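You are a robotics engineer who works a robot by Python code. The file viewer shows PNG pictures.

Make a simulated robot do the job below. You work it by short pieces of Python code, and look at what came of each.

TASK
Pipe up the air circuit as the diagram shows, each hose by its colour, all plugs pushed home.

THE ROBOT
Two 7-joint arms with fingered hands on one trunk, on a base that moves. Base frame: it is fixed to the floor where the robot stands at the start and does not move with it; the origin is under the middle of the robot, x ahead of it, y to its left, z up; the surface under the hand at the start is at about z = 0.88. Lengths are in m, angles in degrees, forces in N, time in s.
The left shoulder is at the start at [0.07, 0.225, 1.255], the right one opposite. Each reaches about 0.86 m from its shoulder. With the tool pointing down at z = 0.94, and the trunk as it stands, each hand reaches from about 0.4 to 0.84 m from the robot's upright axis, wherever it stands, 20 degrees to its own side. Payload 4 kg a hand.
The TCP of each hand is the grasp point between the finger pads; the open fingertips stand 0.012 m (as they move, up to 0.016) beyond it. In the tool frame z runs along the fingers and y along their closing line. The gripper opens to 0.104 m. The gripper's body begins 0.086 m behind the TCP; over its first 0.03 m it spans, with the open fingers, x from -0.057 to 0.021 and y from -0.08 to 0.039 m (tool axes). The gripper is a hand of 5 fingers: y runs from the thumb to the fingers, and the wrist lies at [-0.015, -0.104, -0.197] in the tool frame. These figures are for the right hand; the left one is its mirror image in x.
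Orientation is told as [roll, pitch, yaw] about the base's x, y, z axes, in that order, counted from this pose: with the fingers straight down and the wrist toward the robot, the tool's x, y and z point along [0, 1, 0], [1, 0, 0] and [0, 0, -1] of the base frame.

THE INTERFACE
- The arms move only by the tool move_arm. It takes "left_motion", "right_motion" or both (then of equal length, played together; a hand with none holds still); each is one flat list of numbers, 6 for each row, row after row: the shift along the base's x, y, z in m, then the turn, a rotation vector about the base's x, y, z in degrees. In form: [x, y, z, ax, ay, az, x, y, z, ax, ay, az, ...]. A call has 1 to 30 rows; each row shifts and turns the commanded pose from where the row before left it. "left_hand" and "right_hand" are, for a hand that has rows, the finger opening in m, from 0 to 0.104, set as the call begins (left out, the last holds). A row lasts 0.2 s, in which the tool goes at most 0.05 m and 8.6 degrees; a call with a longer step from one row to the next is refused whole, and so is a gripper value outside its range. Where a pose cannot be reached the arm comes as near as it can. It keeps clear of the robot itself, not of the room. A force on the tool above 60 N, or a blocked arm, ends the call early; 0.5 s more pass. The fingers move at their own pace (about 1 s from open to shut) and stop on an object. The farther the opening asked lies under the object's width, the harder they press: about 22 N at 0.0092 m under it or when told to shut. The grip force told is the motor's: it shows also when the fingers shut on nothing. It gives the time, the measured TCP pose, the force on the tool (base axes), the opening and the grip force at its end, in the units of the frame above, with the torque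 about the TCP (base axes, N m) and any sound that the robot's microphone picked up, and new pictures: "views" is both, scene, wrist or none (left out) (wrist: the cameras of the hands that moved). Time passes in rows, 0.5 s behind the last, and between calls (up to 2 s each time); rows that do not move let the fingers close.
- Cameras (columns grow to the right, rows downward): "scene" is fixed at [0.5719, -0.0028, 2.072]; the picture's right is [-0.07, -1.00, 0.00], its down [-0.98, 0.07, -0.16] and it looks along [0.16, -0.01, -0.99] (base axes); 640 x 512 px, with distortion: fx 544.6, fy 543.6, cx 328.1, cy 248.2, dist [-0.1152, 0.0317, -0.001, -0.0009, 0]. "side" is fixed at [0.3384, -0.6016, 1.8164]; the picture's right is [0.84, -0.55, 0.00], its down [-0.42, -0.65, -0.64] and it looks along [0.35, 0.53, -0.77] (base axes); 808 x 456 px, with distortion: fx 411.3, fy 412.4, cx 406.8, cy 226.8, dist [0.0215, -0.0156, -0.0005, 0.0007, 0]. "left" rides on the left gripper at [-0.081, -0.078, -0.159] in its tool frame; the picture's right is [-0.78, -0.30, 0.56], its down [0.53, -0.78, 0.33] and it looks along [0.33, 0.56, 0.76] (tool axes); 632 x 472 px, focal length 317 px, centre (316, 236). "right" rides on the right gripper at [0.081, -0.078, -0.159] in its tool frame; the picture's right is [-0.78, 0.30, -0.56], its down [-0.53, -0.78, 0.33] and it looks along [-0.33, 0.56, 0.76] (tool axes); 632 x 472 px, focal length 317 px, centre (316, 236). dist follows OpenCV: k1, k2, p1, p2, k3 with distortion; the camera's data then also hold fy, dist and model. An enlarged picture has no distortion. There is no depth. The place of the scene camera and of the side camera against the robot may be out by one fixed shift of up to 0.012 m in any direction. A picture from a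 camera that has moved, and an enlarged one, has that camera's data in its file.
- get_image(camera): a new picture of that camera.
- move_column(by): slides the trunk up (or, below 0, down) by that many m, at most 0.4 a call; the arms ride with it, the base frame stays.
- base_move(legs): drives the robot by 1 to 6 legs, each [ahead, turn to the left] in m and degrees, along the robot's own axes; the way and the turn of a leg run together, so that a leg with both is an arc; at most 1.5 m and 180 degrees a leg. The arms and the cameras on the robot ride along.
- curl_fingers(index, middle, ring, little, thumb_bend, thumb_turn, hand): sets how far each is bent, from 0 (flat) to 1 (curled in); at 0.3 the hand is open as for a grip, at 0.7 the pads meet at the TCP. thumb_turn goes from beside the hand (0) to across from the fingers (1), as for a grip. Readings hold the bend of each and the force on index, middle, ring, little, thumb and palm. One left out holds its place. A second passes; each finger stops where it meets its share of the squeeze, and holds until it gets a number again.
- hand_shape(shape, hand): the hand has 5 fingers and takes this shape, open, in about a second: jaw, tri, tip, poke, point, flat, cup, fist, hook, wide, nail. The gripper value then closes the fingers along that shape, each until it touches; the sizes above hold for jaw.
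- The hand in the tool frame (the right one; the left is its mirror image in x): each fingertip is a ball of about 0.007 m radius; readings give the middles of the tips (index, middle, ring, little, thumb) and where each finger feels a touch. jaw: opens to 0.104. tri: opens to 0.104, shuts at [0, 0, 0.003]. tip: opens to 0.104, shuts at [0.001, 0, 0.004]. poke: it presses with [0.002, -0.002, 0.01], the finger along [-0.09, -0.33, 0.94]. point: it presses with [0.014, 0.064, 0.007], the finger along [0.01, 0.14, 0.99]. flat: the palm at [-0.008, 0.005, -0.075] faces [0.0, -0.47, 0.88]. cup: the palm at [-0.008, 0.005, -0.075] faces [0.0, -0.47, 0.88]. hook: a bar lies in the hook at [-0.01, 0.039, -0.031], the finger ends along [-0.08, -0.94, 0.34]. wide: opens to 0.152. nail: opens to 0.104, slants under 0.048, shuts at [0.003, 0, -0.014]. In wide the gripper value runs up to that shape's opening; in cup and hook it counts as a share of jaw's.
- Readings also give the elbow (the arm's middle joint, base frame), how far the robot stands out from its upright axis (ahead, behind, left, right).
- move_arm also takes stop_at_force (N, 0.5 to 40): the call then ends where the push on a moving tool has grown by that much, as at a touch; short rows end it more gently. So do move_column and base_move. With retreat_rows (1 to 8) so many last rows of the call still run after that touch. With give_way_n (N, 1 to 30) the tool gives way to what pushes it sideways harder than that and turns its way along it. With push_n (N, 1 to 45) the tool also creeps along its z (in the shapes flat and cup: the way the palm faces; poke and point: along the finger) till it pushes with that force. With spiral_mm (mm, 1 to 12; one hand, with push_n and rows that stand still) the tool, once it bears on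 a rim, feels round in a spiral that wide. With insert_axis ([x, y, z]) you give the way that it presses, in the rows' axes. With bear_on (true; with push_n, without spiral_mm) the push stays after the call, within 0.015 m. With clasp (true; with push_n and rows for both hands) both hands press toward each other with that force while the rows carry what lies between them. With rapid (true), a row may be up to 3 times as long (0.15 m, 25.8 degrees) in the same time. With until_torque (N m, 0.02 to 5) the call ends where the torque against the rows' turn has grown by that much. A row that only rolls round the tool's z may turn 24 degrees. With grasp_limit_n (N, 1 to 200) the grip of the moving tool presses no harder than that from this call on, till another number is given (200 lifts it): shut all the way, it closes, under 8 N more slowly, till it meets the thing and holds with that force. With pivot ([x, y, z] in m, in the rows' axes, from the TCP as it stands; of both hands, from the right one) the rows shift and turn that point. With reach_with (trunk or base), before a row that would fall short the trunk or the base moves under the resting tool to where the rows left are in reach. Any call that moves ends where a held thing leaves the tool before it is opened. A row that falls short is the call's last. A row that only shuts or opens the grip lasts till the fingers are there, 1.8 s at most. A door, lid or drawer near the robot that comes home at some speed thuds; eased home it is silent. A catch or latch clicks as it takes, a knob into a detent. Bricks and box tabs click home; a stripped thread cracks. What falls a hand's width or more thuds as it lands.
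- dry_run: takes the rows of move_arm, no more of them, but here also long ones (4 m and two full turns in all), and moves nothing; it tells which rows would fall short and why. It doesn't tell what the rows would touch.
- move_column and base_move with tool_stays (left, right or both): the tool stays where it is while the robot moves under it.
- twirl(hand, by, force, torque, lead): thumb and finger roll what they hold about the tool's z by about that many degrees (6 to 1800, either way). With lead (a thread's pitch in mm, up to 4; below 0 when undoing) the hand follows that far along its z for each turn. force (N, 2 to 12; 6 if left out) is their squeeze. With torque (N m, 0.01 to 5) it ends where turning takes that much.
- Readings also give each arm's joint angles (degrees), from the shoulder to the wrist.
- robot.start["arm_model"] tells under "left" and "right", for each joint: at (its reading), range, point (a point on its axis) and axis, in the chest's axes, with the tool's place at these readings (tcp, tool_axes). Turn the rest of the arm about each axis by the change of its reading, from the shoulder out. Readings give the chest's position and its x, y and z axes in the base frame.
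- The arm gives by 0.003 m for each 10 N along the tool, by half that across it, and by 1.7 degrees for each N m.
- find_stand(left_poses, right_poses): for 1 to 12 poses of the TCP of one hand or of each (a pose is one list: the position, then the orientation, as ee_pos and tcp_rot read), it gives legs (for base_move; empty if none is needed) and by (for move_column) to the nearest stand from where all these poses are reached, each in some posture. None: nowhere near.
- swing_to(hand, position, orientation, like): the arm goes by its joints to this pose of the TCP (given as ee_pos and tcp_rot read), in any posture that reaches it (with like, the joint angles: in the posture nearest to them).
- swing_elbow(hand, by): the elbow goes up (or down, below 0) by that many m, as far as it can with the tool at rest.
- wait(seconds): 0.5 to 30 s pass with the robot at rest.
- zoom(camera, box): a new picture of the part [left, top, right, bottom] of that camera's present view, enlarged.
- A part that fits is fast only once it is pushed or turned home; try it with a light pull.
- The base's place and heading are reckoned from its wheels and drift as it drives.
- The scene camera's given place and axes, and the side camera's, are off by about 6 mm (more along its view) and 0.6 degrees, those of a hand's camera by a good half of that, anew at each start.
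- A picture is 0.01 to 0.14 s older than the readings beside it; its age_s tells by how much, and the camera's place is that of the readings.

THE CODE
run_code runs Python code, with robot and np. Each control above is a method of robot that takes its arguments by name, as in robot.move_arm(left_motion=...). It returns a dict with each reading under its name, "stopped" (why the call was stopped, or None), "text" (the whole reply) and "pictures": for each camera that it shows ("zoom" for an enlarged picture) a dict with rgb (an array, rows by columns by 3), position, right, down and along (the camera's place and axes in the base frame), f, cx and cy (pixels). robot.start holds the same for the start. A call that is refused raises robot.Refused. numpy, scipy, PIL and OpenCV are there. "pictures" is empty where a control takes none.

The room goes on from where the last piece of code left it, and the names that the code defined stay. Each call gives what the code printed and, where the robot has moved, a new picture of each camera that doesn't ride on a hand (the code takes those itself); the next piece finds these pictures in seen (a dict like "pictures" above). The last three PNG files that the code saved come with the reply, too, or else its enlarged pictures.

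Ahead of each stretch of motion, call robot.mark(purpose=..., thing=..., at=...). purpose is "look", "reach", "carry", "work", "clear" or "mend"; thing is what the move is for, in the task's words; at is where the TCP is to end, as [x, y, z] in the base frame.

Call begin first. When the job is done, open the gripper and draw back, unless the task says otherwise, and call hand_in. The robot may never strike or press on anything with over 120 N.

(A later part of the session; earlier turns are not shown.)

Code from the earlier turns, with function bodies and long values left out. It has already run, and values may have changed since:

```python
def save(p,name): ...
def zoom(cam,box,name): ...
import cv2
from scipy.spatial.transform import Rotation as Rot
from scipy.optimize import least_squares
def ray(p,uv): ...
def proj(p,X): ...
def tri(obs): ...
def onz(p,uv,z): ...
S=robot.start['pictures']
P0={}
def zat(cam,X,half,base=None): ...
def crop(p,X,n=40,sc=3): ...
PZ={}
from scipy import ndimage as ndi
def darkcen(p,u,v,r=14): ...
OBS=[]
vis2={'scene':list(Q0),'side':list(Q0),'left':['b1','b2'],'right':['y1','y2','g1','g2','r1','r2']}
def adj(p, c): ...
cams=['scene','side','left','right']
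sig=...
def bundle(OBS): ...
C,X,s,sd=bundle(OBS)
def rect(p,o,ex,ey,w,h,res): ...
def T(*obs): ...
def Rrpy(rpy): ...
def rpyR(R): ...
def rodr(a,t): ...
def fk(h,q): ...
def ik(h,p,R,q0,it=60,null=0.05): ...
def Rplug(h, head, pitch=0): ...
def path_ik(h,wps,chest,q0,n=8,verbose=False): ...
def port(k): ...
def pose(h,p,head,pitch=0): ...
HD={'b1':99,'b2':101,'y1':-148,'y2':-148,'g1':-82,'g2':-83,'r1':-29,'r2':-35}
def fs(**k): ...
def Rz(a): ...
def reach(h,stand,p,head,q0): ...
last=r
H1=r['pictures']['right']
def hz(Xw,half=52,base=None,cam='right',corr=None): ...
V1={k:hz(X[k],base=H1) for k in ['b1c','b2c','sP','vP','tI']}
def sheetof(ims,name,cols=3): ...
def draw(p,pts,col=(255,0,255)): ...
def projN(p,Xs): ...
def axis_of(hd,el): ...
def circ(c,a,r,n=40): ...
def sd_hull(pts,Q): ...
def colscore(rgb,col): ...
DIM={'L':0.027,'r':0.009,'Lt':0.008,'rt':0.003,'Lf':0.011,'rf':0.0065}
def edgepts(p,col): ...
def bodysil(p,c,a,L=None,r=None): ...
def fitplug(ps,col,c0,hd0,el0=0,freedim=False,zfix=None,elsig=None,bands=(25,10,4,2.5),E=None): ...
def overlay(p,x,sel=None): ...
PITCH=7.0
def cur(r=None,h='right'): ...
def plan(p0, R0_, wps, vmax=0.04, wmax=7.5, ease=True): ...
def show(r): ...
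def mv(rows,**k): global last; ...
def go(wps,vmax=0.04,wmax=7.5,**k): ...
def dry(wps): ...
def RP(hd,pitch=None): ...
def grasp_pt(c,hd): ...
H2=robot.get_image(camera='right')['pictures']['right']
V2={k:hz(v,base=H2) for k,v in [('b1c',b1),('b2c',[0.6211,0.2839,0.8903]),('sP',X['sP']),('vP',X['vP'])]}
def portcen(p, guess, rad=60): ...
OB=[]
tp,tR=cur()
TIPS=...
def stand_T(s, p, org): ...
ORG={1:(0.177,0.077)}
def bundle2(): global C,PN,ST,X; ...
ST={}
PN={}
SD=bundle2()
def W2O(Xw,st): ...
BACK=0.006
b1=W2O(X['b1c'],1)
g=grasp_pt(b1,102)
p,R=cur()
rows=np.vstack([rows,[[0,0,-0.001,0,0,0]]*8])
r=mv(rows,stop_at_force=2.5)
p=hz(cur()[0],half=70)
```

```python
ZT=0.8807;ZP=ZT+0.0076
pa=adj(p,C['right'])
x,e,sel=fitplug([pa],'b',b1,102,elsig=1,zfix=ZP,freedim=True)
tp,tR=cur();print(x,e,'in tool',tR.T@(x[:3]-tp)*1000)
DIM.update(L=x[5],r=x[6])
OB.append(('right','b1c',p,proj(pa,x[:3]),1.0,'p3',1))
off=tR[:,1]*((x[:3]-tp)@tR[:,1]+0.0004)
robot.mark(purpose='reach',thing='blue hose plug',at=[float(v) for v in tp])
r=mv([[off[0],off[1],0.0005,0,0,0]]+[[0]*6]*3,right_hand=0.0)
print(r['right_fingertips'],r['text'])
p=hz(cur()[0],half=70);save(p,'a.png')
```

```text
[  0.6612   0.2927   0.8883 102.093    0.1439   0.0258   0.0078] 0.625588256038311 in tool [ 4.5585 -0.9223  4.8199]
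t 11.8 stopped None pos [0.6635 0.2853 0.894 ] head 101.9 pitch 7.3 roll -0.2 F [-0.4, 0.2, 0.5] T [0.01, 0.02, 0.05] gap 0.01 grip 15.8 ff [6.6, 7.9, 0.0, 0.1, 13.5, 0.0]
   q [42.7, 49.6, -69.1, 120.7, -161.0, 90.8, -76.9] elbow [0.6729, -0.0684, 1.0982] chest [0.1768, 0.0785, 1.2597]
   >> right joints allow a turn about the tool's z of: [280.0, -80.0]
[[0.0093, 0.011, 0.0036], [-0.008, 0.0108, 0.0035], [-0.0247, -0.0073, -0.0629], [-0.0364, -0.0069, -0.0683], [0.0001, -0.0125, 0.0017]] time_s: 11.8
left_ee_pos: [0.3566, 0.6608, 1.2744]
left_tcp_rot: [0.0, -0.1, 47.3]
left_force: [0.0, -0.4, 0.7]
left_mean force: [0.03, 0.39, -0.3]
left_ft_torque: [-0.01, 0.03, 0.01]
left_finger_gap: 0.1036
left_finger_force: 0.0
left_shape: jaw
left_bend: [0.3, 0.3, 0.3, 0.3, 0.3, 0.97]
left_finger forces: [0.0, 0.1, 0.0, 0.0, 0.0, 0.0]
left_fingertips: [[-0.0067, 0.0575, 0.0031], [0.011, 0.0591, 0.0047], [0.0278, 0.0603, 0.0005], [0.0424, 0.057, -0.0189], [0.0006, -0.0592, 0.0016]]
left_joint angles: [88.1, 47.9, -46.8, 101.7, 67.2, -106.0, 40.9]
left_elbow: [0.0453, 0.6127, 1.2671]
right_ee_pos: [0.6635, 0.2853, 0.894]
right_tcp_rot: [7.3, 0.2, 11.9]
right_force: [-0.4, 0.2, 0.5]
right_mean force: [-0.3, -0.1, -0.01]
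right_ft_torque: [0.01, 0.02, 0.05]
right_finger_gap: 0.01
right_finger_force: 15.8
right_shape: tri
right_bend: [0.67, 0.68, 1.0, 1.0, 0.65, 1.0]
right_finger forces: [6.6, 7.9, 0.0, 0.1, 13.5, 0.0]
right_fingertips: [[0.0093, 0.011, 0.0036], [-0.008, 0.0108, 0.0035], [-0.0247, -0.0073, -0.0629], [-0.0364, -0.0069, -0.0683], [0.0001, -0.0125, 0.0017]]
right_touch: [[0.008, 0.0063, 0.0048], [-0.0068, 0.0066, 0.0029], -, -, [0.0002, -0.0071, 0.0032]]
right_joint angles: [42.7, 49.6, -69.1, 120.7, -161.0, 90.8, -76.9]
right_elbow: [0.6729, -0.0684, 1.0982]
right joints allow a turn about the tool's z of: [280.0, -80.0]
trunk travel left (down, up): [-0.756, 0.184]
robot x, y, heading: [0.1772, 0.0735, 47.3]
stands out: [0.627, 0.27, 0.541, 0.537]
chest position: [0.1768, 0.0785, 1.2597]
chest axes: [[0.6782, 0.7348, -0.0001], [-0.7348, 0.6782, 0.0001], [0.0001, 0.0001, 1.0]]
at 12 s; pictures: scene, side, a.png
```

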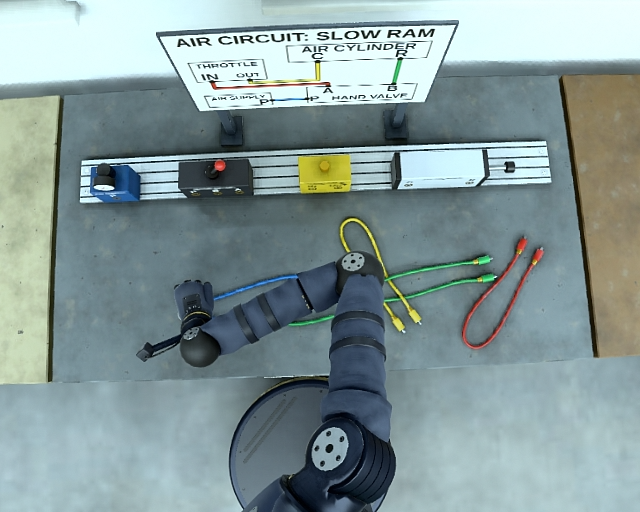

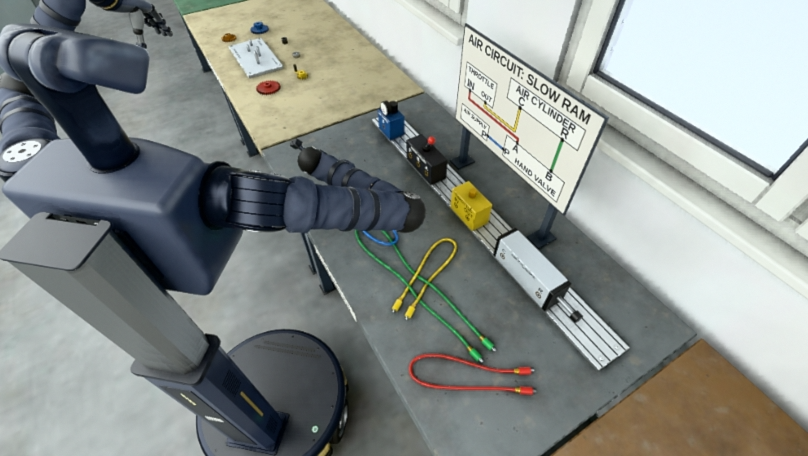

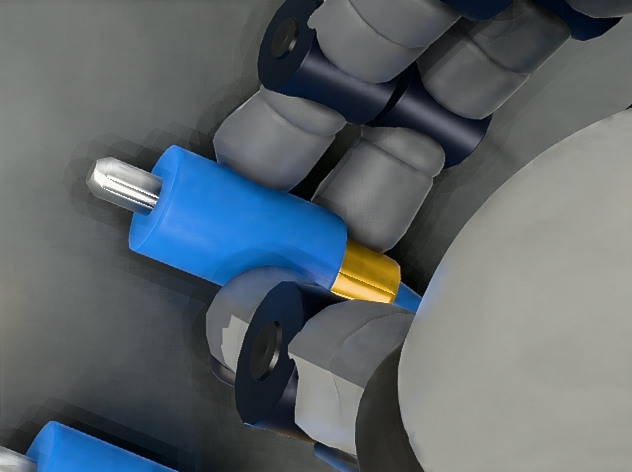

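```python
PH=-1.93  # heading of the port axes (world)
def inhand(col,guess=None,half=60,name=None):
    p=hz(cur()[0]+cur()[1]@[0.008,0,0.004],half=half);pa=adj(p,C['right']);tp,tR=cur()
    c0=tp+tR@(np.array([0.006,-0.0005,0.005]) if guess is None else guess[0])
    a0=tR@(np.array([np.cos(np.radians(PITCH)),0,np.sin(np.radians(PITCH))]) if guess is None else guess[1])
    x,e,sel=fitplug([pa],col,c0,np.degrees(np.arctan2(a0[1],a0[0])),np.degrees(np.arcsin(a0[2])),bands=(25,12,6,3,2.5))
    c=tR.T@(x[:3]-tp);a=tR.T@axis_of(x[3],x[4])
    print('in hand c',(c*1000).round(2),'axis yaw %.1f pitch %.1f'%(np.degrees(np.arctan2(a[1],a[0])),np.degrees(np.arcsin(a[2]))),'world hd %.1f el %.1f'%(x[3],x[4]),'rms %.2f'%e,len(sel[0]))
    return (c,a),overlay(pa,x,sel[0]),pa,x
G0,im0,_,_=inhand('b')
vP=W2O(X['vP'],1);n=axis_of(PH,0)
pre=vP-n*0.105+[0,0,0.005]
robot.mark(purpose='carry',thing='blue hose plug to hand valve P',at=[float(v) for v in vP-n*0.02])
p,R=cur()
r=go([(p+[0.002,0,0.025],RP(98)),(p+[0.06,0.0,0.055],RP(50)),(pre,RP(PH))],vmax=0.03,wmax=7)
print(r['right_fingertips'])
G1,im1,_,_=inhand('b',G0)
H=robot.get_image(camera='right')['pictures']['right']
V4={k:hz(W2O(X[k],1),base=H) for k in ['vP','vB']}
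sheetof([im0,im1,H['rgb']]+[draw(p,[proj(adj(p,C['right']),W2O(X[k],1))]) for k,p in V4.items()],'a.png')
```

```text
in hand c [ 8.63 -2.99  5.39] axis yaw 7.4 pitch 32.3 world hd 95.1 el -25.1 rms 0.64 274
t 15.7 stopped None pos [0.7961 0.2636 0.9296] head -1.6 pitch 7.1 roll 0.2 F [0.2, -0.6, -0.3] T [-0.01, 0.02, 0.04] gap 0.01 grip 20.2 ff [7.3, 7.3, 0.0, 0.0, 14.9, 0.0]
   q [81.3, 32.7, -100.1, 67.3, -100.8, 110.1, -3.7] elbow [0.6993, 0.0791, 1.2128] chest [0.1773, 0.0788, 1.2574]
   >> right joints allow a turn about the tool's z of: [180.0, -170.0]
[[0.0075, 0.0103, 0.0037], [-0.0083, 0.01, 0.003], [-0.0251, -0.0031, -0.0658], [-0.0374, -0.0059, -0.0698], [0.0001, -0.0125, 0.0017]]
in hand c [6.25 1.78 8.43] axis yaw 28.6 pitch 54.3 world hd -26.5 el -47.9 rms 0.73 168
at 17 s; pictures: scene, side, a.png
```

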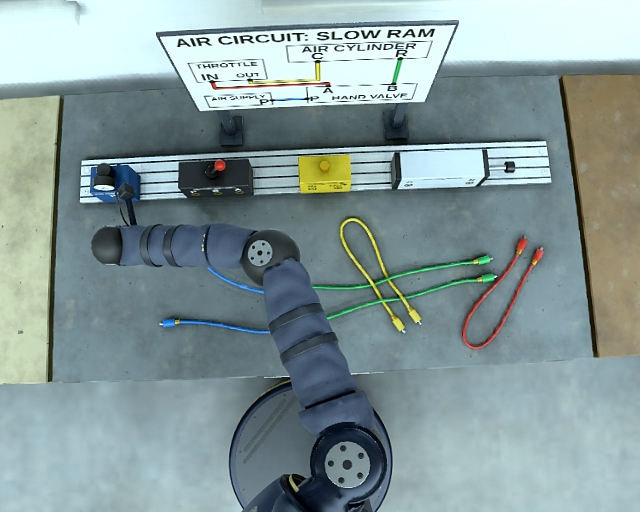

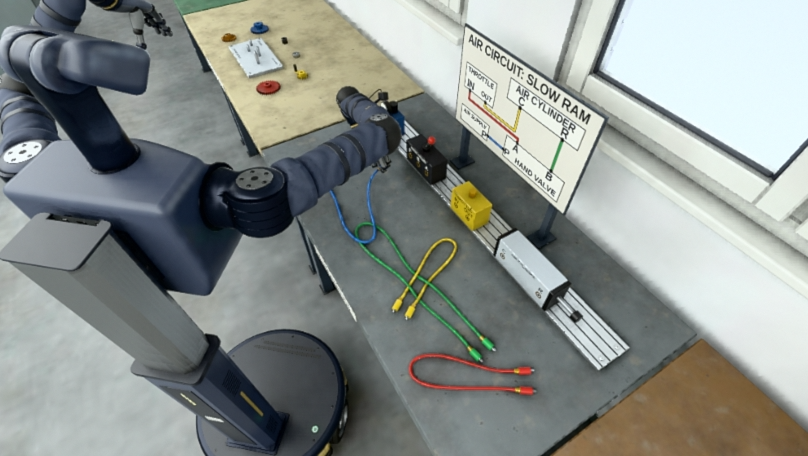

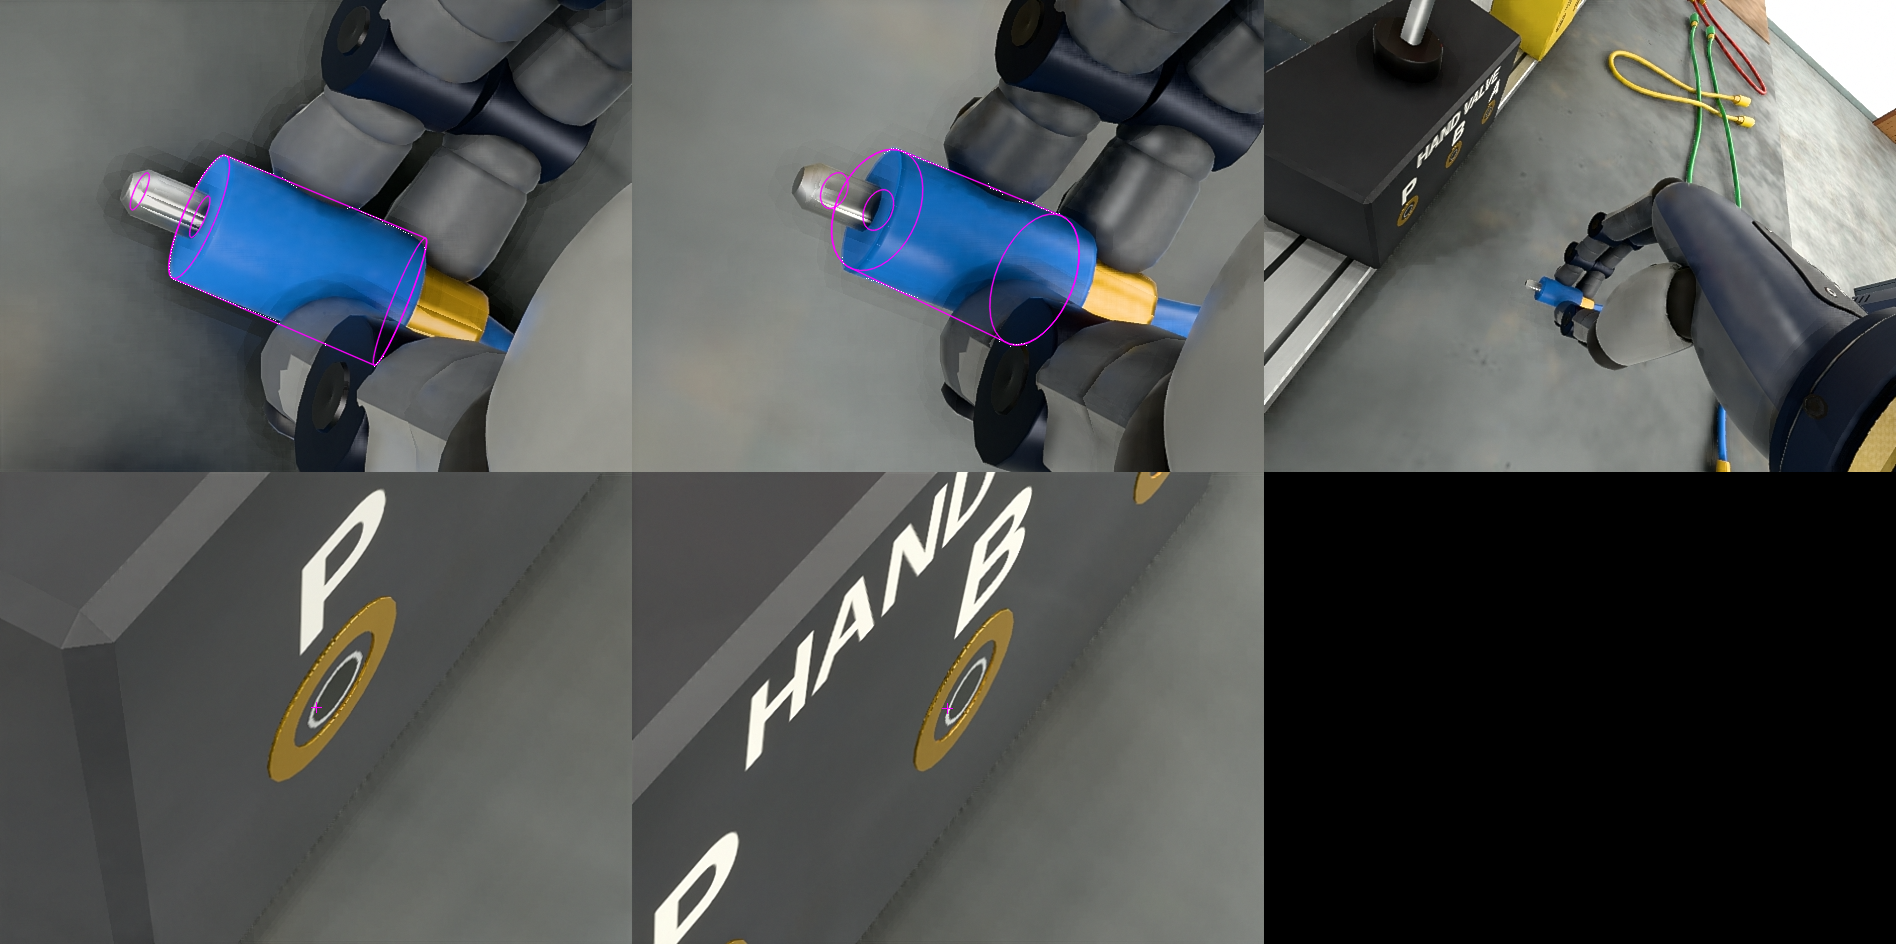

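```python
MDL=dict(L=0.0258,r=0.0077,Lt=0.0078,rt=0.0026,Lc=0.0016,rc=0.0015,Lf=0.010,rf0=0.0058,rf1=0.0046)
MK=list(MDL)
_pz=hz(cur()[0]+cur()[1]@[0.008,0,0.004],half=60)
THUMB=(np.array([(250,350),(268,300),(305,272),(360,272),(400,300),(412,333),(480,338),(520,250),(640,150),(640,480),(250,480)],float)-[_pz['cx'],_pz['cy']])/_pz['f']
def contour_pts(p,c,a,m,near=True):
    # returns 3D samples of the visible contours (fixed count) and tangents
    o=np.asarray(p['position']);out=[];tan=[];tag=[]
    v=o-c;vp=v-a*(v@a);D=np.linalg.norm(vp);e1=vp/D;e2=np.cross(a,e1)
    def side(s0,s1,r0,r1,n,t):
        for sg in(1,-1):
            k=(r1-r0)/(s1-s0);ra=r0+k*((v@a)-s0);cs=np.clip(ra/D,-.9,.9);d=e1*cs+sg*e2*np.sqrt(1-cs*cs)
            for u in np.linspace(0.08,0.92,n):
                out.append(c+a*(s0+(s1-s0)*u)+d*(r0+(r1-r0)*u));tan.append(a*(s1-s0)+d*(r1-r0));tag.append(t)
    def arc(s,r,t0,t1,n,t):
        for th in np.radians(np.linspace(t0,t1,n)):
            out.append(c+a*s+r*(e1*np.cos(th)+e2*np.sin(th)));tan.append(-e1*np.sin(th)+e2*np.cos(th));tag.append(t)
    h=m['L']/2
    side(-h,h,m['r'],m['r'],22,0)
    side(h,h+m['Lt'],m['rt'],m['rt'],8,1)
    side(-h-m['Lf'],-h-0.002,m['rf1'],m['rf0']+(m['rf1']-m['rf0'])*0.002/m['Lf'],7,2)
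    arc(h,m['r'],100,152,10,3);arc(h,m['r'],208,260,10,3)
    arc(-h,m['r'],-75,75,20,4)
    arc(h,m['rt'],-60,60,7,5)
    arc(h+m['Lt']+m['Lc'],m['rc'],130,230,5,6)
    arc(-h-m['Lf'],m['rf1'],-60,60,10,7)
    return np.array(out),np.array(tan),np.array(tag)
def edge_search(p,uv,nrm,rng):
    if '_g' not in p: p['_g']=cv2.GaussianBlur(p['rgb'].astype(np.float32),(0,0),0.8)
    ts=np.arange(-rng-1,rng+1.01,0.5);tg=np.stack([-nrm[:,1],nrm[:,0]],1);prof=0
    for w in(-1.5,0,1.5):
        xy=(uv[:,None]+ts[None,:,None]*nrm[:,None]+w*tg[:,None]).astype(np.float32)
        prof=prof+cv2.remap(p['_g'],xy[...,0],xy[...,1],cv2.INTER_LINEAR,borderMode=cv2.BORDER_REPLICATE)/3
    d=prof[:,4:]-prof[:,:-4];lum=d.mean(2,keepdims=True)
    g=np.sqrt(((d-lum)**2).sum(2)+0.5*lum[...,0]**2);ts=ts[2:-2]
    gw=np.minimum(g,90)**0.5*g**0.25*np.exp(-0.5*(ts/(rng*0.9))**2);i=gw.argmax(1);n=np.arange(len(uv))
    ii=np.clip(i,1,len(ts)-2);y0,y1,y2=g[n,ii-1],g[n,ii],g[n,ii+1]
    off=np.clip(0.5*(y0-y2)/np.where(np.abs(y0-2*y1+y2)>1e-6,y0-2*y1+y2,-1e-6),-1,1)*0.5
    return uv+nrm*(ts[ii]+off)[:,None],g[n,i]
def efit(views,x0,freedim=False,prior=None,rngs=(14,9,5,3,3),occl=False):
    # views: list of (pic, index of plug); x0: (n,5) centre, heading, elevation
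    x=np.concatenate([np.ravel(x0),[MDL[k] for k in MK] if freedim else []]);nP=len(np.ravel(x0))//5
    def md(y): return dict(zip(MK,y[5*nP:])) if freedim else MDL
    for rng in rngs:
        dat=[]
        for p,i in views:
            y=x[5*i:5*i+5];Pt,Tn,tag=contour_pts(p,y[:3],axis_of(y[3],y[4]),md(x))
            uv=projN(p,Pt);t=projN(p,Pt+Tn/np.linalg.norm(Tn,axis=1)[:,None]*1e-4)-uv;t/=np.linalg.norm(t,axis=1)[:,None]+1e-12
            nr=np.stack([-t[:,1],t[:,0]],1);tgt,st=edge_search(p,uv,nr,rng);ok=st>9
            if occl:
                poly=(THUMB*p['f']+[p['cx'],p['cy']]).astype(np.float32)
                ok&=np.array([cv2.pointPolygonTest(poly,(float(u),float(v)),False)<0 for u,v in uv])
            dat.append((tgt,nr,ok))
        def f(z):
            r=[]
            for (p,i),(tgt,nr,ok) in zip(views,dat):
                y=z[5*i:5*i+5];Pt,_,_=contour_pts(p,y[:3],axis_of(y[3],y[4]),md(z))
                r.append(((projN(p,Pt)-tgt)*nr).sum(1)[ok])
            r=np.concatenate(r);k=max(rng/4,0.8);r=np.sign(r)*k*np.sqrt(np.log1p((r/k)**2))
            return np.concatenate([r,prior(z)]) if prior else r
        s=least_squares(f,x,x_scale=np.array(([1e-3]*3+[2,2])*nP+[1e-3]*(len(x)-5*nP)),max_nfev=25);x=s.x
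    return x,float(np.sqrt(np.mean(s.fun**2))),dat
def ov2(p,y,d=None,m=None):
    im=np.ascontiguousarray(p['rgb'].astype(np.uint8)).copy()
    Pt,_,_=contour_pts(p,y[:3],axis_of(y[3],y[4]),m or MDL)
    for j,(u,v) in enumerate(projN(p,Pt)):
        cv2.circle(im,(int(round(u*8)),int(round(v*8))),10,(255,0,255) if d is None or d[2][j] else (0,0,0),-1,cv2.LINE_AA,3)
    return im
p3=[o[2] for o in OB if o[5]=='p3'][0]
vs=[(adj(V2['b1c'],C['right']),0),(adj(V2['b2c'],C['right']),1),(adj(p3,C['right']),2)]
x0=[list(W2O(X['b1c'],1))+[102,0],list(W2O(X['b2c'],1))+[104.5,0],[0.6612,0.2927,0.8883,102,0]]
x,e,dat=efit(vs,x0,freedim=True,prior=lambda z:np.array([(z[2]-ZP)/1e-5,(z[7]-ZP)/1e-5,(z[12]-ZP)/1e-5,(z[19]-0.0016)/1e-5]))
print(x[:15].reshape(3,5),dict(zip(MK,(x[15:]*1000).round(2))),e)
m=dict(zip(MK,x[15:]))
sheetof([ov2(p,x[5*i:5*i+5],d,m) for (p,i),d in zip(vs,dat)],'a.png')
```

```text
[[  0.6605   0.2932   0.8883 101.6255   0.0978]
 [  0.6201   0.2861   0.8883 104.3784   0.1068]
 [  0.6612   0.2925   0.8883 100.6989  -1.8277]] {'L': np.float64(25.8), 'r': np.float64(7.52), 'Lt': np.float64(7.52), 'rt': np.float64(2.75), 'Lc': np.float64(1.6), 'rc': np.float64(-1.26), 'Lf': np.float64(10.38), 'rf0': np.float64(5.54), 'rf1': np.float64(4.47)} 0.4894570829907562
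at 17 s; pictures: a.png
```

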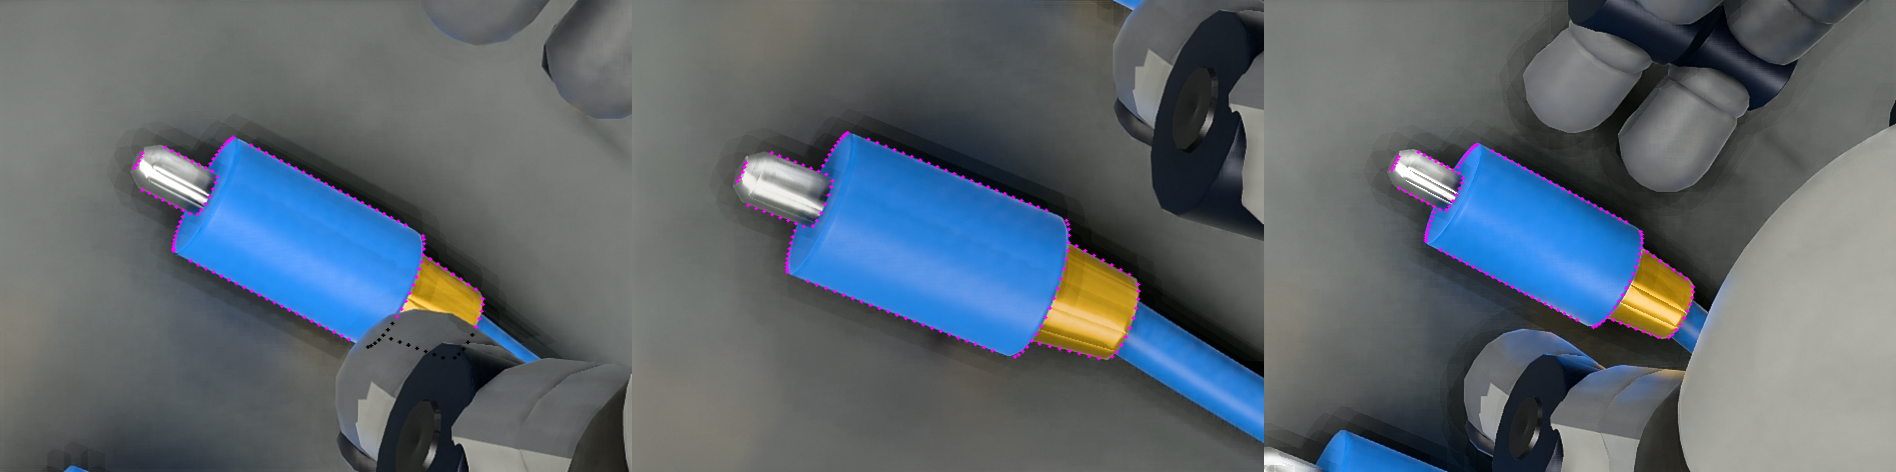

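```python
x,e,dat=efit(vs,x0,freedim=True,prior=lambda z:np.array([(z[2]-ZP)/1e-5,(z[7]-ZP)/1e-5,(z[12]-ZP)/1e-5,z[4]*30,z[9]*30,z[14]*30,(z[19]-0.0016)/1e-5,(z[20]-0.0015)/1e-5]))
MDL.update(dict(zip(MK,x[15:])));print(x[:15].reshape(3,5),{k:round(v*1000,2) for k,v in MDL.items()},e)
TIPL=MDL['L']/2+MDL['Lt']+MDL['Lc']
def ringcen(p,Xo,nrm=None):
    # fit the gold ring's edges; p is a corrected picture, Xo a guess; returns image point of ring centre
    n=axis_of(PH,0);u=np.cross([0,0,1.],n);w=np.array([0,0,1.])
    g=cv2.GaussianBlur(p['rgb'].astype(np.float32),(0,0),0.8)
    th=np.linspace(0,2*np.pi,60,endpoint=False);cir=np.cos(th)[:,None]*u+np.sin(th)[:,None]*w;tn=-np.sin(th)[:,None]*u+np.cos(th)[:,None]*w
    x=np.array([0,0,1.0]);RR=(RING[0],RING[1])
    pts=lambda x:np.vstack([Xo+u*x[0]+w*x[1]+cir*r*x[2] for r in RR])
    # coarse search on colour contrast across the ring
    best=None
    for du in np.arange(-0.008,0.0081,0.0005):
        for dw in np.arange(-0.012,0.0121,0.0005):
            c=Xo+u*du+w*dw
            q=projN(p,np.vstack([c+cir[::2]*(RR[0]+RR[1])/2,c+cir[::2]*(RR[0]+0.0012),c+cir[::2]*(RR[1]-0.0009)])).astype(np.float32)
            v=cv2.remap(g,q[None,:,0],q[None,:,1],cv2.INTER_LINEAR)[0].reshape(3,-1,3)
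            s=np.sort(np.minimum(np.linalg.norm(v[0]-v[1],axis=1),np.linalg.norm(v[0]-v[2],axis=1)))[3:].mean()-v[0].std(0).mean()*0.5
            if best is None or s>best[0]: best=(s,du,dw)
    x[:2]=best[1:]
    for rng in(5,3,2):
        P_=pts(x);uv=projN(p,P_);t=projN(p,P_+np.vstack([tn,tn])*1e-4)-uv;t/=np.linalg.norm(t,axis=1)[:,None]
        nr=np.stack([-t[:,1],t[:,0]],1);tgt,st=edge_search(p,uv,nr,rng)
        s=least_squares(lambda y:((projN(p,pts(y))-tgt)*nr).sum(1)[st>6],x,x_scale=[1e-3,1e-3,.1],loss='cauchy',f_scale=0.8);x=s.x
    im=np.ascontiguousarray(p['rgb'].astype(np.uint8)).copy()
    for a,b in projN(p,pts(x)): cv2.circle(im,(int(round(a*8)),int(round(b*8))),8,(255,0,255),-1,cv2.LINE_AA,3)
    return proj(p,Xo+u*x[0]+w*x[1]),x,float(np.sqrt(np.mean(s.fun**2))),im
pa=adj(V2['vP'],C['right']);Xo=W2O(X['vP'],1);u_=np.cross([0,0,1.],axis_of(PH,0))
rr=np.arange(0,0.013,0.00025);q=projN(pa,Xo+rr[:,None]*u_)
print([(round(r*1000,2),tuple(pa['rgb'][int(round(b)),int(round(a))].astype(int).tolist())) for r,(a,b) in zip(rr,q)])
```

```text
[[  0.6605   0.2932   0.8883 101.5883  -0.0005]
 [  0.6201   0.2861   0.8883 104.362   -0.0002]
 [  0.6612   0.2926   0.8883 101.4134  -0.001 ]] {'L': np.float64(25.81), 'r': np.float64(7.52), 'Lt': np.float64(7.15), 'rt': np.float64(2.75), 'Lc': np.float64(1.6), 'rc': np.float64(1.5), 'Lf': np.float64(10.36), 'rf0': np.float64(5.53), 'rf1': np.float64(4.47)} 0.5002384984532844
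[(np.float64(0.0), (11, 15, 11)), (np.float64(0.25), (11, 15, 11)), (np.float64(0.5), (11, 15, 11)), (np.float64(0.75), (10, 14, 10)), (np.float64(1.0), (10, 14, 10)), (np.float64(1.25), (10, 14, 11)), (np.float64(1.5), (12, 15, 11)), (np.float64(1.75), (10, 13, 9)), (np.float64(2.0), (13, 15, 12)), (np.float64(2.25), (12, 14, 11)), (np.float64(2.5), (12, 14, 11)), (np.float64(2.75), (4, 5, 3)), (np.float64(3.0), (58, 58, 56)), (np.float64(3.25), (168, 169, 165)), (np.float64(3.5), (191, 192, 188)), (np.float64(3.75), (185, 186, 183)), (np.float64(4.0), (93, 94, 93)), (np.float64(4.25), (55, 56, 56)), (np.float64(4.5), (60, 61, 62)), (np.float64(4.75), (60, 61, 62)), (np.float64(5.0), (61, 62, 63)), (np.float64(5.25), (61, 62, 63)), (np.float64(5.5), (60, 58, 54)), (np.float64(5.75), (84, 69, 35)), (np.float64(6.0), (145, 118, 37)), (np.float64(6.25), (149, 119, 17)), (np.float64(6.5), (148, 117, 15)), (np.float64(6.75), (149, 118, 16)), (np.float64(7.0), (149, 118, 16)), (np.float64(7.25), (147, 116, 14)), (np.float64(7.5), (147, 116, 14)), (np.float64(7.75), (149, 117, 15)), (np.float64(8.0), (149, 118, 15)), (np.float64(8.25), (148, 118, 14)), (np.float64(8.5), (149, 118, 15)), (np.float64(8.75), (149, 118, 15)), (np.float64(9.0), (150, 119, 21)), (np.float64(9.25), (128, 106, 37)), (np.float64(9.5), (67, 60, 37)), (np.float64(9.75), (59, 59, 58)), (np.float64(10.0), (58, 59, 61)), (np.float64(10.25), (59, 59, 61)), (np.float64(10.5), (59, 60, 61)), (np.float64(10.75), (59, 59, 61)), (np.float64(11.0), (59, 59, 60)), (np.float64(11.25), (60, 60, 61)), (np.float64(11.5), (59, 60, 61)), (np.float64(11.75), (60, 60, 61)), (np.float64(12.0), (58, 59, 60)), (np.float64(12.25), (59, 59, 60)), (np.float64(12.5), (60, 60, 61)), (np.float64(12.75), (59, 60, 60))]
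at 17 s; pictures: none, as the robot has not moved
```

```python
RING=(0.00935,0.0058)
ims=[]
for k,p in V4.items():
    uv,xr,e,im=ringcen(adj(p,C['right']),W2O(X[k],1));print(k,uv,xr,e);ims.append(im)
    OB.append(('right',k,p,uv,1.0,'p4',1))
uv,xr,e,im=ringcen(adj(V2['vP'],C['right']),W2O(X['vP'],1));print('check',uv,xr,[o[3] for o in OB if o[1]=='vP' and o[5]=='p2'])
OB=[o for o in OB if o[1]!='y2c']
import inspect
ZCON=True
_src_extra=None
def bundle2():
    global C,X,ST,PN
    names=sorted({o[1] for o in OB});pids=sorted({o[5] for o in OB if o[0] in('left','right')});sts=sorted(ORG)
    x0=np.concatenate([C[c] for c in cams]+[ST.get(s,np.zeros(3)) for s in sts]+[PN.get(q,np.zeros(6)) for q in pids]+[X[n] for n in names])
    def un(x):
        i=24;Cc={c:x[6*j:6*j+6] for j,c in enumerate(cams)}
        St={s:x[i+3*j:i+3*j+3] for j,s in enumerate(sts)};i+=3*len(sts)
        Pn={q:x[i+6*j:i+6*j+6] for j,q in enumerate(pids)};i+=6*len(pids)
        return Cc,St,Pn,dict(zip(names,x[i:].reshape(-1,3))),i
    pre=[]
    for c,n,p,uv,sg,pid,st in OB:
        R=np.array([p['right'],p['down'],p['along']]).T;U,_,Vt=np.linalg.svd(R);pre.append(U@Vt)
    pre=np.array(pre);pos=np.array([o[2]['position'] for o in OB]);K=np.array([[o[2]['f'],o[2]['cx'],o[2]['cy']] for o in OB]);UV=np.array([o[3] for o in OB]);SG=np.array([o[4] for o in OB])
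    og=np.array([list(ORG.get(o[6],(0,0)))+[0] for o in OB])
    def f(x):
        Cc,St,Pn,Xx,_=un(x)
        cc=np.array([Cc[o[0]]+Pn.get(o[5],0) for o in OB]);ss=np.array([St.get(o[6],np.zeros(3)) for o in OB]);W=np.array([Xx[o[1]] for o in OB])
        W=Rot.from_rotvec(np.outer(-ss[:,2],[0,0,1])).apply(W-og-ss*[1,1,0])+og
        d=np.einsum('nji,nj->ni',pre,W-pos)-cc[:,:3];d=Rot.from_rotvec(-cc[:,3:]).apply(d)
        r=[((K[:,1:]+K[:,:1]*d[:,:2]/d[:,2:]-UV)/SG[:,None]).ravel()]
        r+=[Cc[c]/sig[c] for c in cams]+[St[s]/[.015,.015,.02] for s in sts]+[Pn[q]/([.0004]*3+[.0012]*3) for q in pids]
        r+=[(proj(adj(p,Cc['right']),Xw)-uv)/4 for p,Xw,uv in TIPS]
        zs=np.array([Xx[n][2] for n in names if len(n)>=3 and n[2]=='c']);r.append((zs-zs.mean())/0.0003);r.append([(zs.mean()-ZP)/0.0007])
        Pp=np.array([Xx[n] for n in P0]);r.append((Pp[:,2]-Pp[:,2].mean())/0.0002)
        r.append((Pp[:,0]-np.polyval(np.polyfit(Pp[:,1],Pp[:,0],1),Pp[:,1]))/0.0003)
        return np.concatenate(r)
    s=least_squares(f,x0,x_scale=0.001,loss='soft_l1',max_nfev=40)
    C,ST,PN,Xn,i=un(s.x);X.update(Xn);sd=np.sqrt(np.diag(np.linalg.inv(s.jac.T@s.jac)))
    print('rms %.2f max %.1f'%(np.sqrt(np.mean(s.fun**2)),np.abs(s.fun).max()),'right',(C['right'][:3]*1000).round(2),np.degrees(C['right'][3:]).round(3),'sd',(sd[18:21]*1000).round(2),np.degrees(sd[21:24]).round(3))
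    for k in sts: print('stand',k,ST[k][:2]*1000,np.degrees(ST[k][2]).round(3))
    for q in pids[-3:]: print('  pose',q,(PN[q][:3]*1000).round(2),np.degrees(PN[q][3:]).round(3))
    res=np.linalg.norm(s.fun[:2*len(OB)].reshape(-1,2),axis=1)
    print('outliers',[(o[1],o[5],round(float(e),1)) for o,e in zip(OB,res) if e>3])
    return {n:sd[i+3*j:i+3*j+3] for j,n in enumerate(names)}
SD=bundle2()
for n in ['vP','vB','sP','b1c']: print(n,W2O(X[n],1),(SD[n]*1000).round(1))
def inhand(col=None,guess=None,half=60,p=None):
    tp,tR=cur()
    if p is None: p=hz(tp+tR@[0.008,0,0.004],half=half)
    pa=adj(p,C['right']);ft=np.array(last['right_fingertips']);ym=(ft[0,1]+ft[4,1])/2
    best=None
    c0,a0=guess if guess is not None else (np.array([0.007,ym,0.005]),np.array([np.cos(np.radians(PITCH)),0,np.sin(np.radians(PITCH))]))
    for dx,dyaw,dp in [(0,0,0),(0.002,0,0),(-0.002,0,0),(0,5,0),(0,-5,0),(0,0,8),(0,0,-8)]:
        a=tR@Rot.from_euler('zy',[dyaw,dp],degrees=True).apply(a0)
        x0=list(tp+tR@(c0+[dx,0,0]))+[np.degrees(np.arctan2(a[1],a[0])),np.degrees(np.arcsin(a[2]))]
        def pr(z):
            c=tR.T@(z[:3]-tp);a=tR.T@axis_of(z[3],z[4]);yy=c[1]+a[1]/a[0]*(0.004-c[0])
            return np.array([(yy-ym)/0.0003])
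        x,e,dat=efit([(pa,0)],x0,prior=pr,occl=True,rngs=(20,12,7,4,3,3))
        sc=e/np.sqrt(max(dat[0][2].sum(),1))
        if best is None or sc<best[0]: best=(sc,x,e,dat)
    _,x,e,dat=best
    c=tR.T@(x[:3]-tp);a=tR.T@axis_of(x[3],x[4])
    print('in hand c',(c*1000).round(2),'ym %.1f'%(ym*1000),'axis yaw %.1f pitch %.1f'%(np.degrees(np.arctan2(a[1],a[0])),np.degrees(np.arcsin(a[2]))),'world hd %.1f el %.1f'%(x[3],x[4]),'rms %.2f'%e,dat[0][2].sum(),'tip',x[:3]+TIPL*axis_of(x[3],x[4]))
    return (c,a),ov2(pa,x,dat[0]),x
G1,im1,x=inhand()
sheetof(ims+[im1],'a.png')
```

```text
vP [334.0871 216.2567] [-0.0028 -0.0008  1.0356] 0.7262757792518293
vB [332.592  218.1226] [-0.0037 -0.0008  1.0329] 0.7380418369671143
check [306.0243 212.7557] [-0.0002 -0.0001  1.0187] [array([305.7212, 213.1293])]
rms 0.43 max 2.2 right [ 2.1  -0.51 -2.54] [ 0.322 -0.057  0.404] sd [0.51 0.63 0.99] [0.124 0.101 0.143]
stand 1 [ 0.8698 -2.1252] -0.072
  pose p3 [-0.06  0.07 -0.02] [-0.007 -0.006  0.001]
  pose p4 [-0.3   0.31  0.16] [-0.043 -0.024 -0.019]
  pose right0 [ 0.04 -0.01 -0.06] [ 0.03  -0.006  0.013]
outliers []
vP [0.8995 0.2582 0.9268] [2.  1.8 0.8]
vB [0.8977 0.21   0.9269] [1.9 1.7 0.8]
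sP [0.9056 0.4354 0.9267] [2.4 2.  0.8]
b1c [0.6602 0.2926 0.8887] [1.9 1.5 0.7]
in hand c [ 5.44 -0.54  5.06] ym -1.1 axis yaw -6.8 pitch 4.7 world hd 5.2 el 2.3 rms 0.79 85 tip [0.8237 0.2659 0.9261]
at 17 s; pictures: a.png
```

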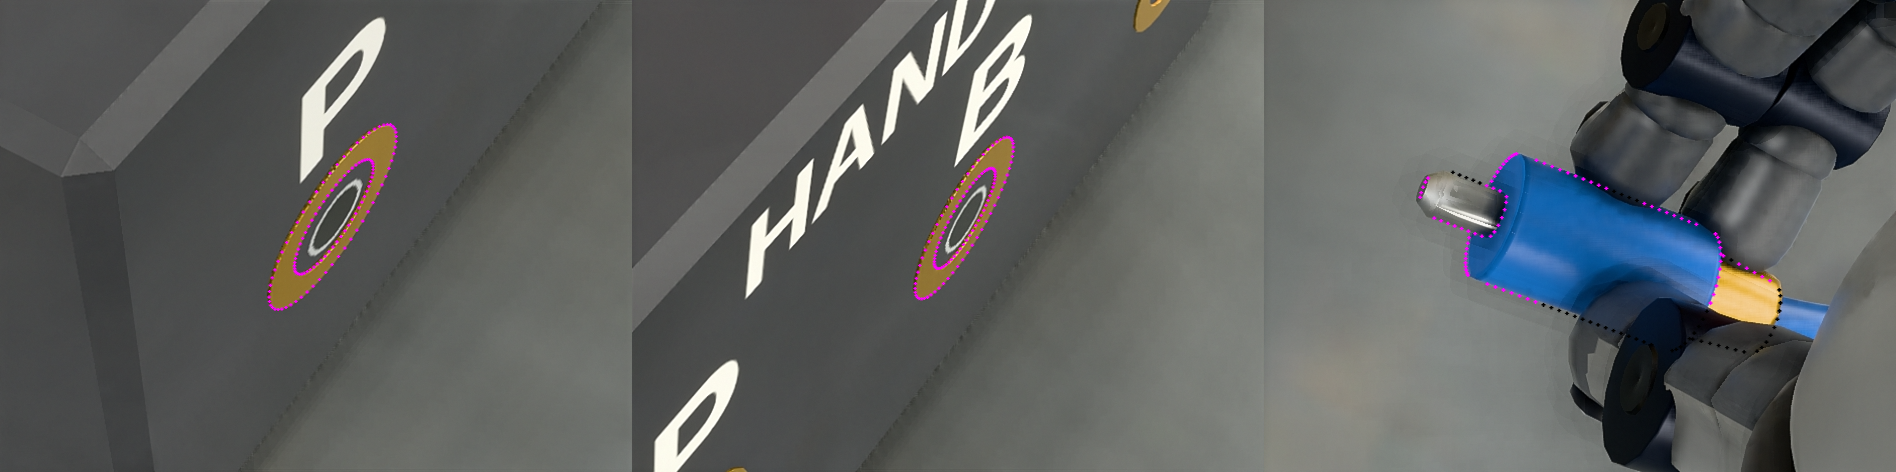

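```python
def align(G,portO,gap,st=1,elmax=1.0):
    c,a=G;n=axis_of(PH-np.degrees(ST[st][2]),0)
    # hand heading and pitch that put the plug axis on n; no roll
    def f(y):
        w=RP(y[0],y[1])@a;return [np.degrees(np.arctan2(w[1],w[0]))-np.degrees(np.arctan2(n[1],n[0])),np.degrees(np.arcsin(w[2]))]
    y=least_squares(f,[PH,PITCH]).x
    y[1]=np.clip(PITCH,y[1]-elmax,y[1]+elmax)
    R=RP(*y);return np.asarray(portO)-n*gap-R@(c+a*TIPL),R,n
vP=W2O(X['vP'],1)
pt,Rt,n=align(G1,vP,0.008)
print(pt,rpyR(Rt))
r=go([(pt-n*0.02,Rt),(pt,Rt)],vmax=0.02)
print(r['right_fingertips'])
G2,im,x=inhand(guess=G1)
print('port',vP,'lateral',(x[:3]+TIPL*axis_of(x[3],x[4])-vP)@np.array([n,np.cross([0,0,1],n),[0,0,1]]).T*1000)
H=robot.get_image(camera='right')['pictures']['right']
sheetof([im,H['rgb'],zat('side',X['vP'],64)['rgb'],zat('scene',X['vP'],54)['rgb']],'a.png',2)
```

```text
[0.8639 0.2595 0.9309] [  5.7423   0.     -98.6505]
t 17.8 stopped stopped in row 4 (right hand): the held thing left the tool; the commanded pose is now the measured one pos [0.8317 0.2595 0.9323] head -7.1 pitch 5.9 roll -0.4 F [0.2, 0.4, -1.7] T [0.02, -0.03, 0.03] gap 0.0003 grip 14.4 ff [0.1, 0.1, 0.1, 0.1, 0.0, 0.1]
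   q [83.2, 29.7, -104.8, 53.9, -96.0, 107.0, -9.4] elbow [0.6958, 0.0969, 1.2221] chest [0.1759, 0.079, 1.2622]
   >> right joints allow a turn about the tool's z of: [180.0, -160.0]
   >> stopped in row 4 (right hand): the held thing left the tool; the commanded pose is now the measured one
[[0.0094, 0.0059, 0.0038], [-0.0092, 0.0039, 0.0037], [-0.0249, -0.007, -0.0562], [-0.0358, -0.0078, -0.0616], [0.001, -0.0053, 0.0032]]
in hand c [-19.74  14.51  40.26] ym 0.3 axis yaw -31.0 pitch -33.6 world hd 25.9 el 38.8 rms 0.64 35 tip [0.8297 0.2547 0.9037]
port [0.8995 0.2582 0.9268] lateral [-69.575   -5.727  -23.0617]
at 18 s; pictures: scene, side, a.png
```

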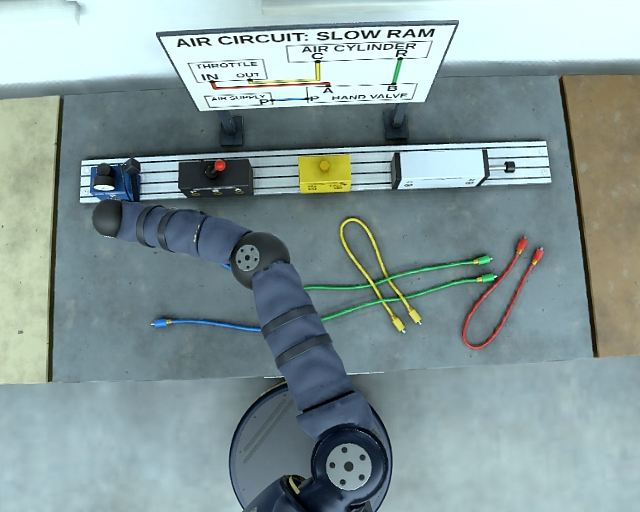

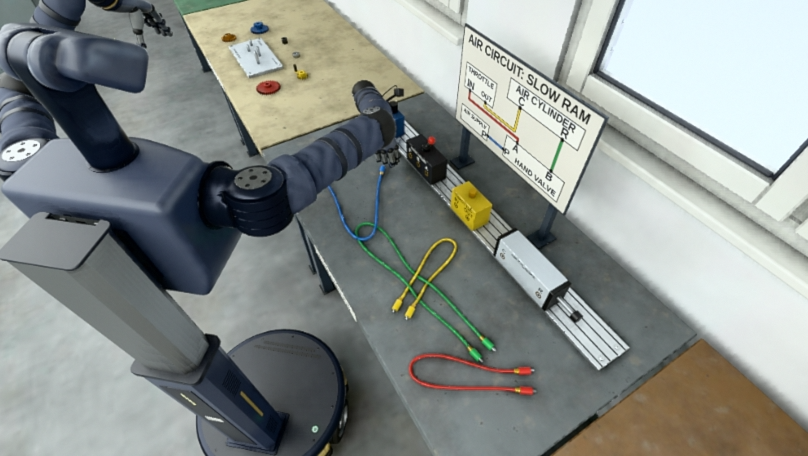

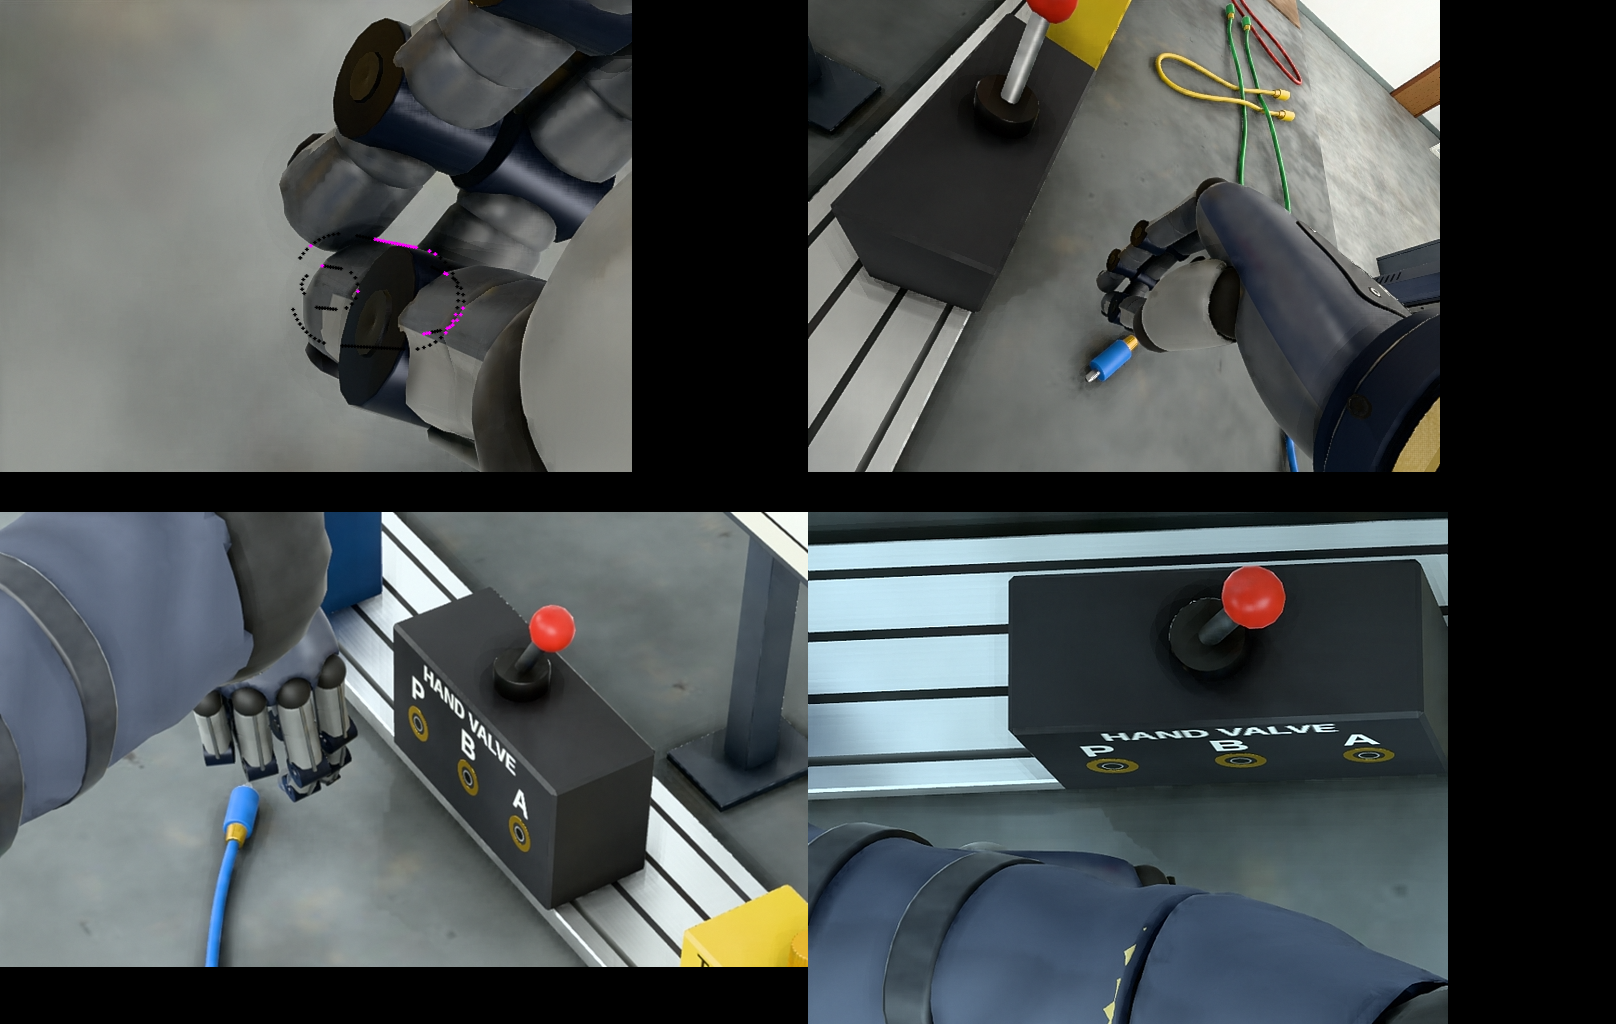

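```python
r=robot.get_image(camera='right');print(list(r.keys()));print(r['text'])
Hs=S['right'];tp0=np.array(robot.start['right_ee_pos']);tR0=Rrpy(robot.start['right_tcp_rot'])
def camR(p):
    U,_,Vt=np.linalg.svd(np.array([p['right'],p['down'],p['along']]).T);return U@Vt
print(tR0.T@(Hs['position']-tp0),tR0.T@camR(Hs))
for nm,p in [('H1',H1),('H2',H2),('V2hand',V2['hand']),('V2b1',V2['b1c']),('V2vA',V2['vA']),('V4vP',V4['vP']),('V4vB',V4['vB']),('pz',_pz),('now',r['pictures']['right'])]:
    print(nm,p['position'],p['along'],p['age_s'])
```

```text
['stopped', 'text', 'taken', 'pictures']
taken
[ 0.0814 -0.0785 -0.1585] [[-0.7764 -0.5345 -0.334 ]
 [ 0.2971 -0.7777  0.554 ]
 [-0.5558  0.3309  0.7626]]
H1 [0.5688 0.2679 1.3639] [ 0.6224  0.1812 -0.7614] 0.029
H2 [0.5683 0.3324 1.1012] [ 0.5955 -0.1246 -0.7936] 0.032
V2hand [0.5683 0.3324 1.1012] [ 0.5955 -0.1246 -0.7936] 0.032
V2b1 [0.5683 0.3324 1.1012] [ 0.5955 -0.1246 -0.7936] 0.032
V2vA [0.5683 0.3324 1.1012] [ 0.5955 -0.1246 -0.7936] 0.032
V4vP [0.858  0.3394 1.0979] [-0.257  -0.5493 -0.7951] 0.05
V4vB [0.858  0.3394 1.0979] [-0.257  -0.5493 -0.7951] 0.05
pz [0.858  0.3394 1.0979] [-0.257  -0.5493 -0.7951] 0.05
now [0.9048 0.3291 1.0993] [-0.3214 -0.515  -0.7946] 0.048
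at 18 s; pictures: none, as the robot has not moved
```

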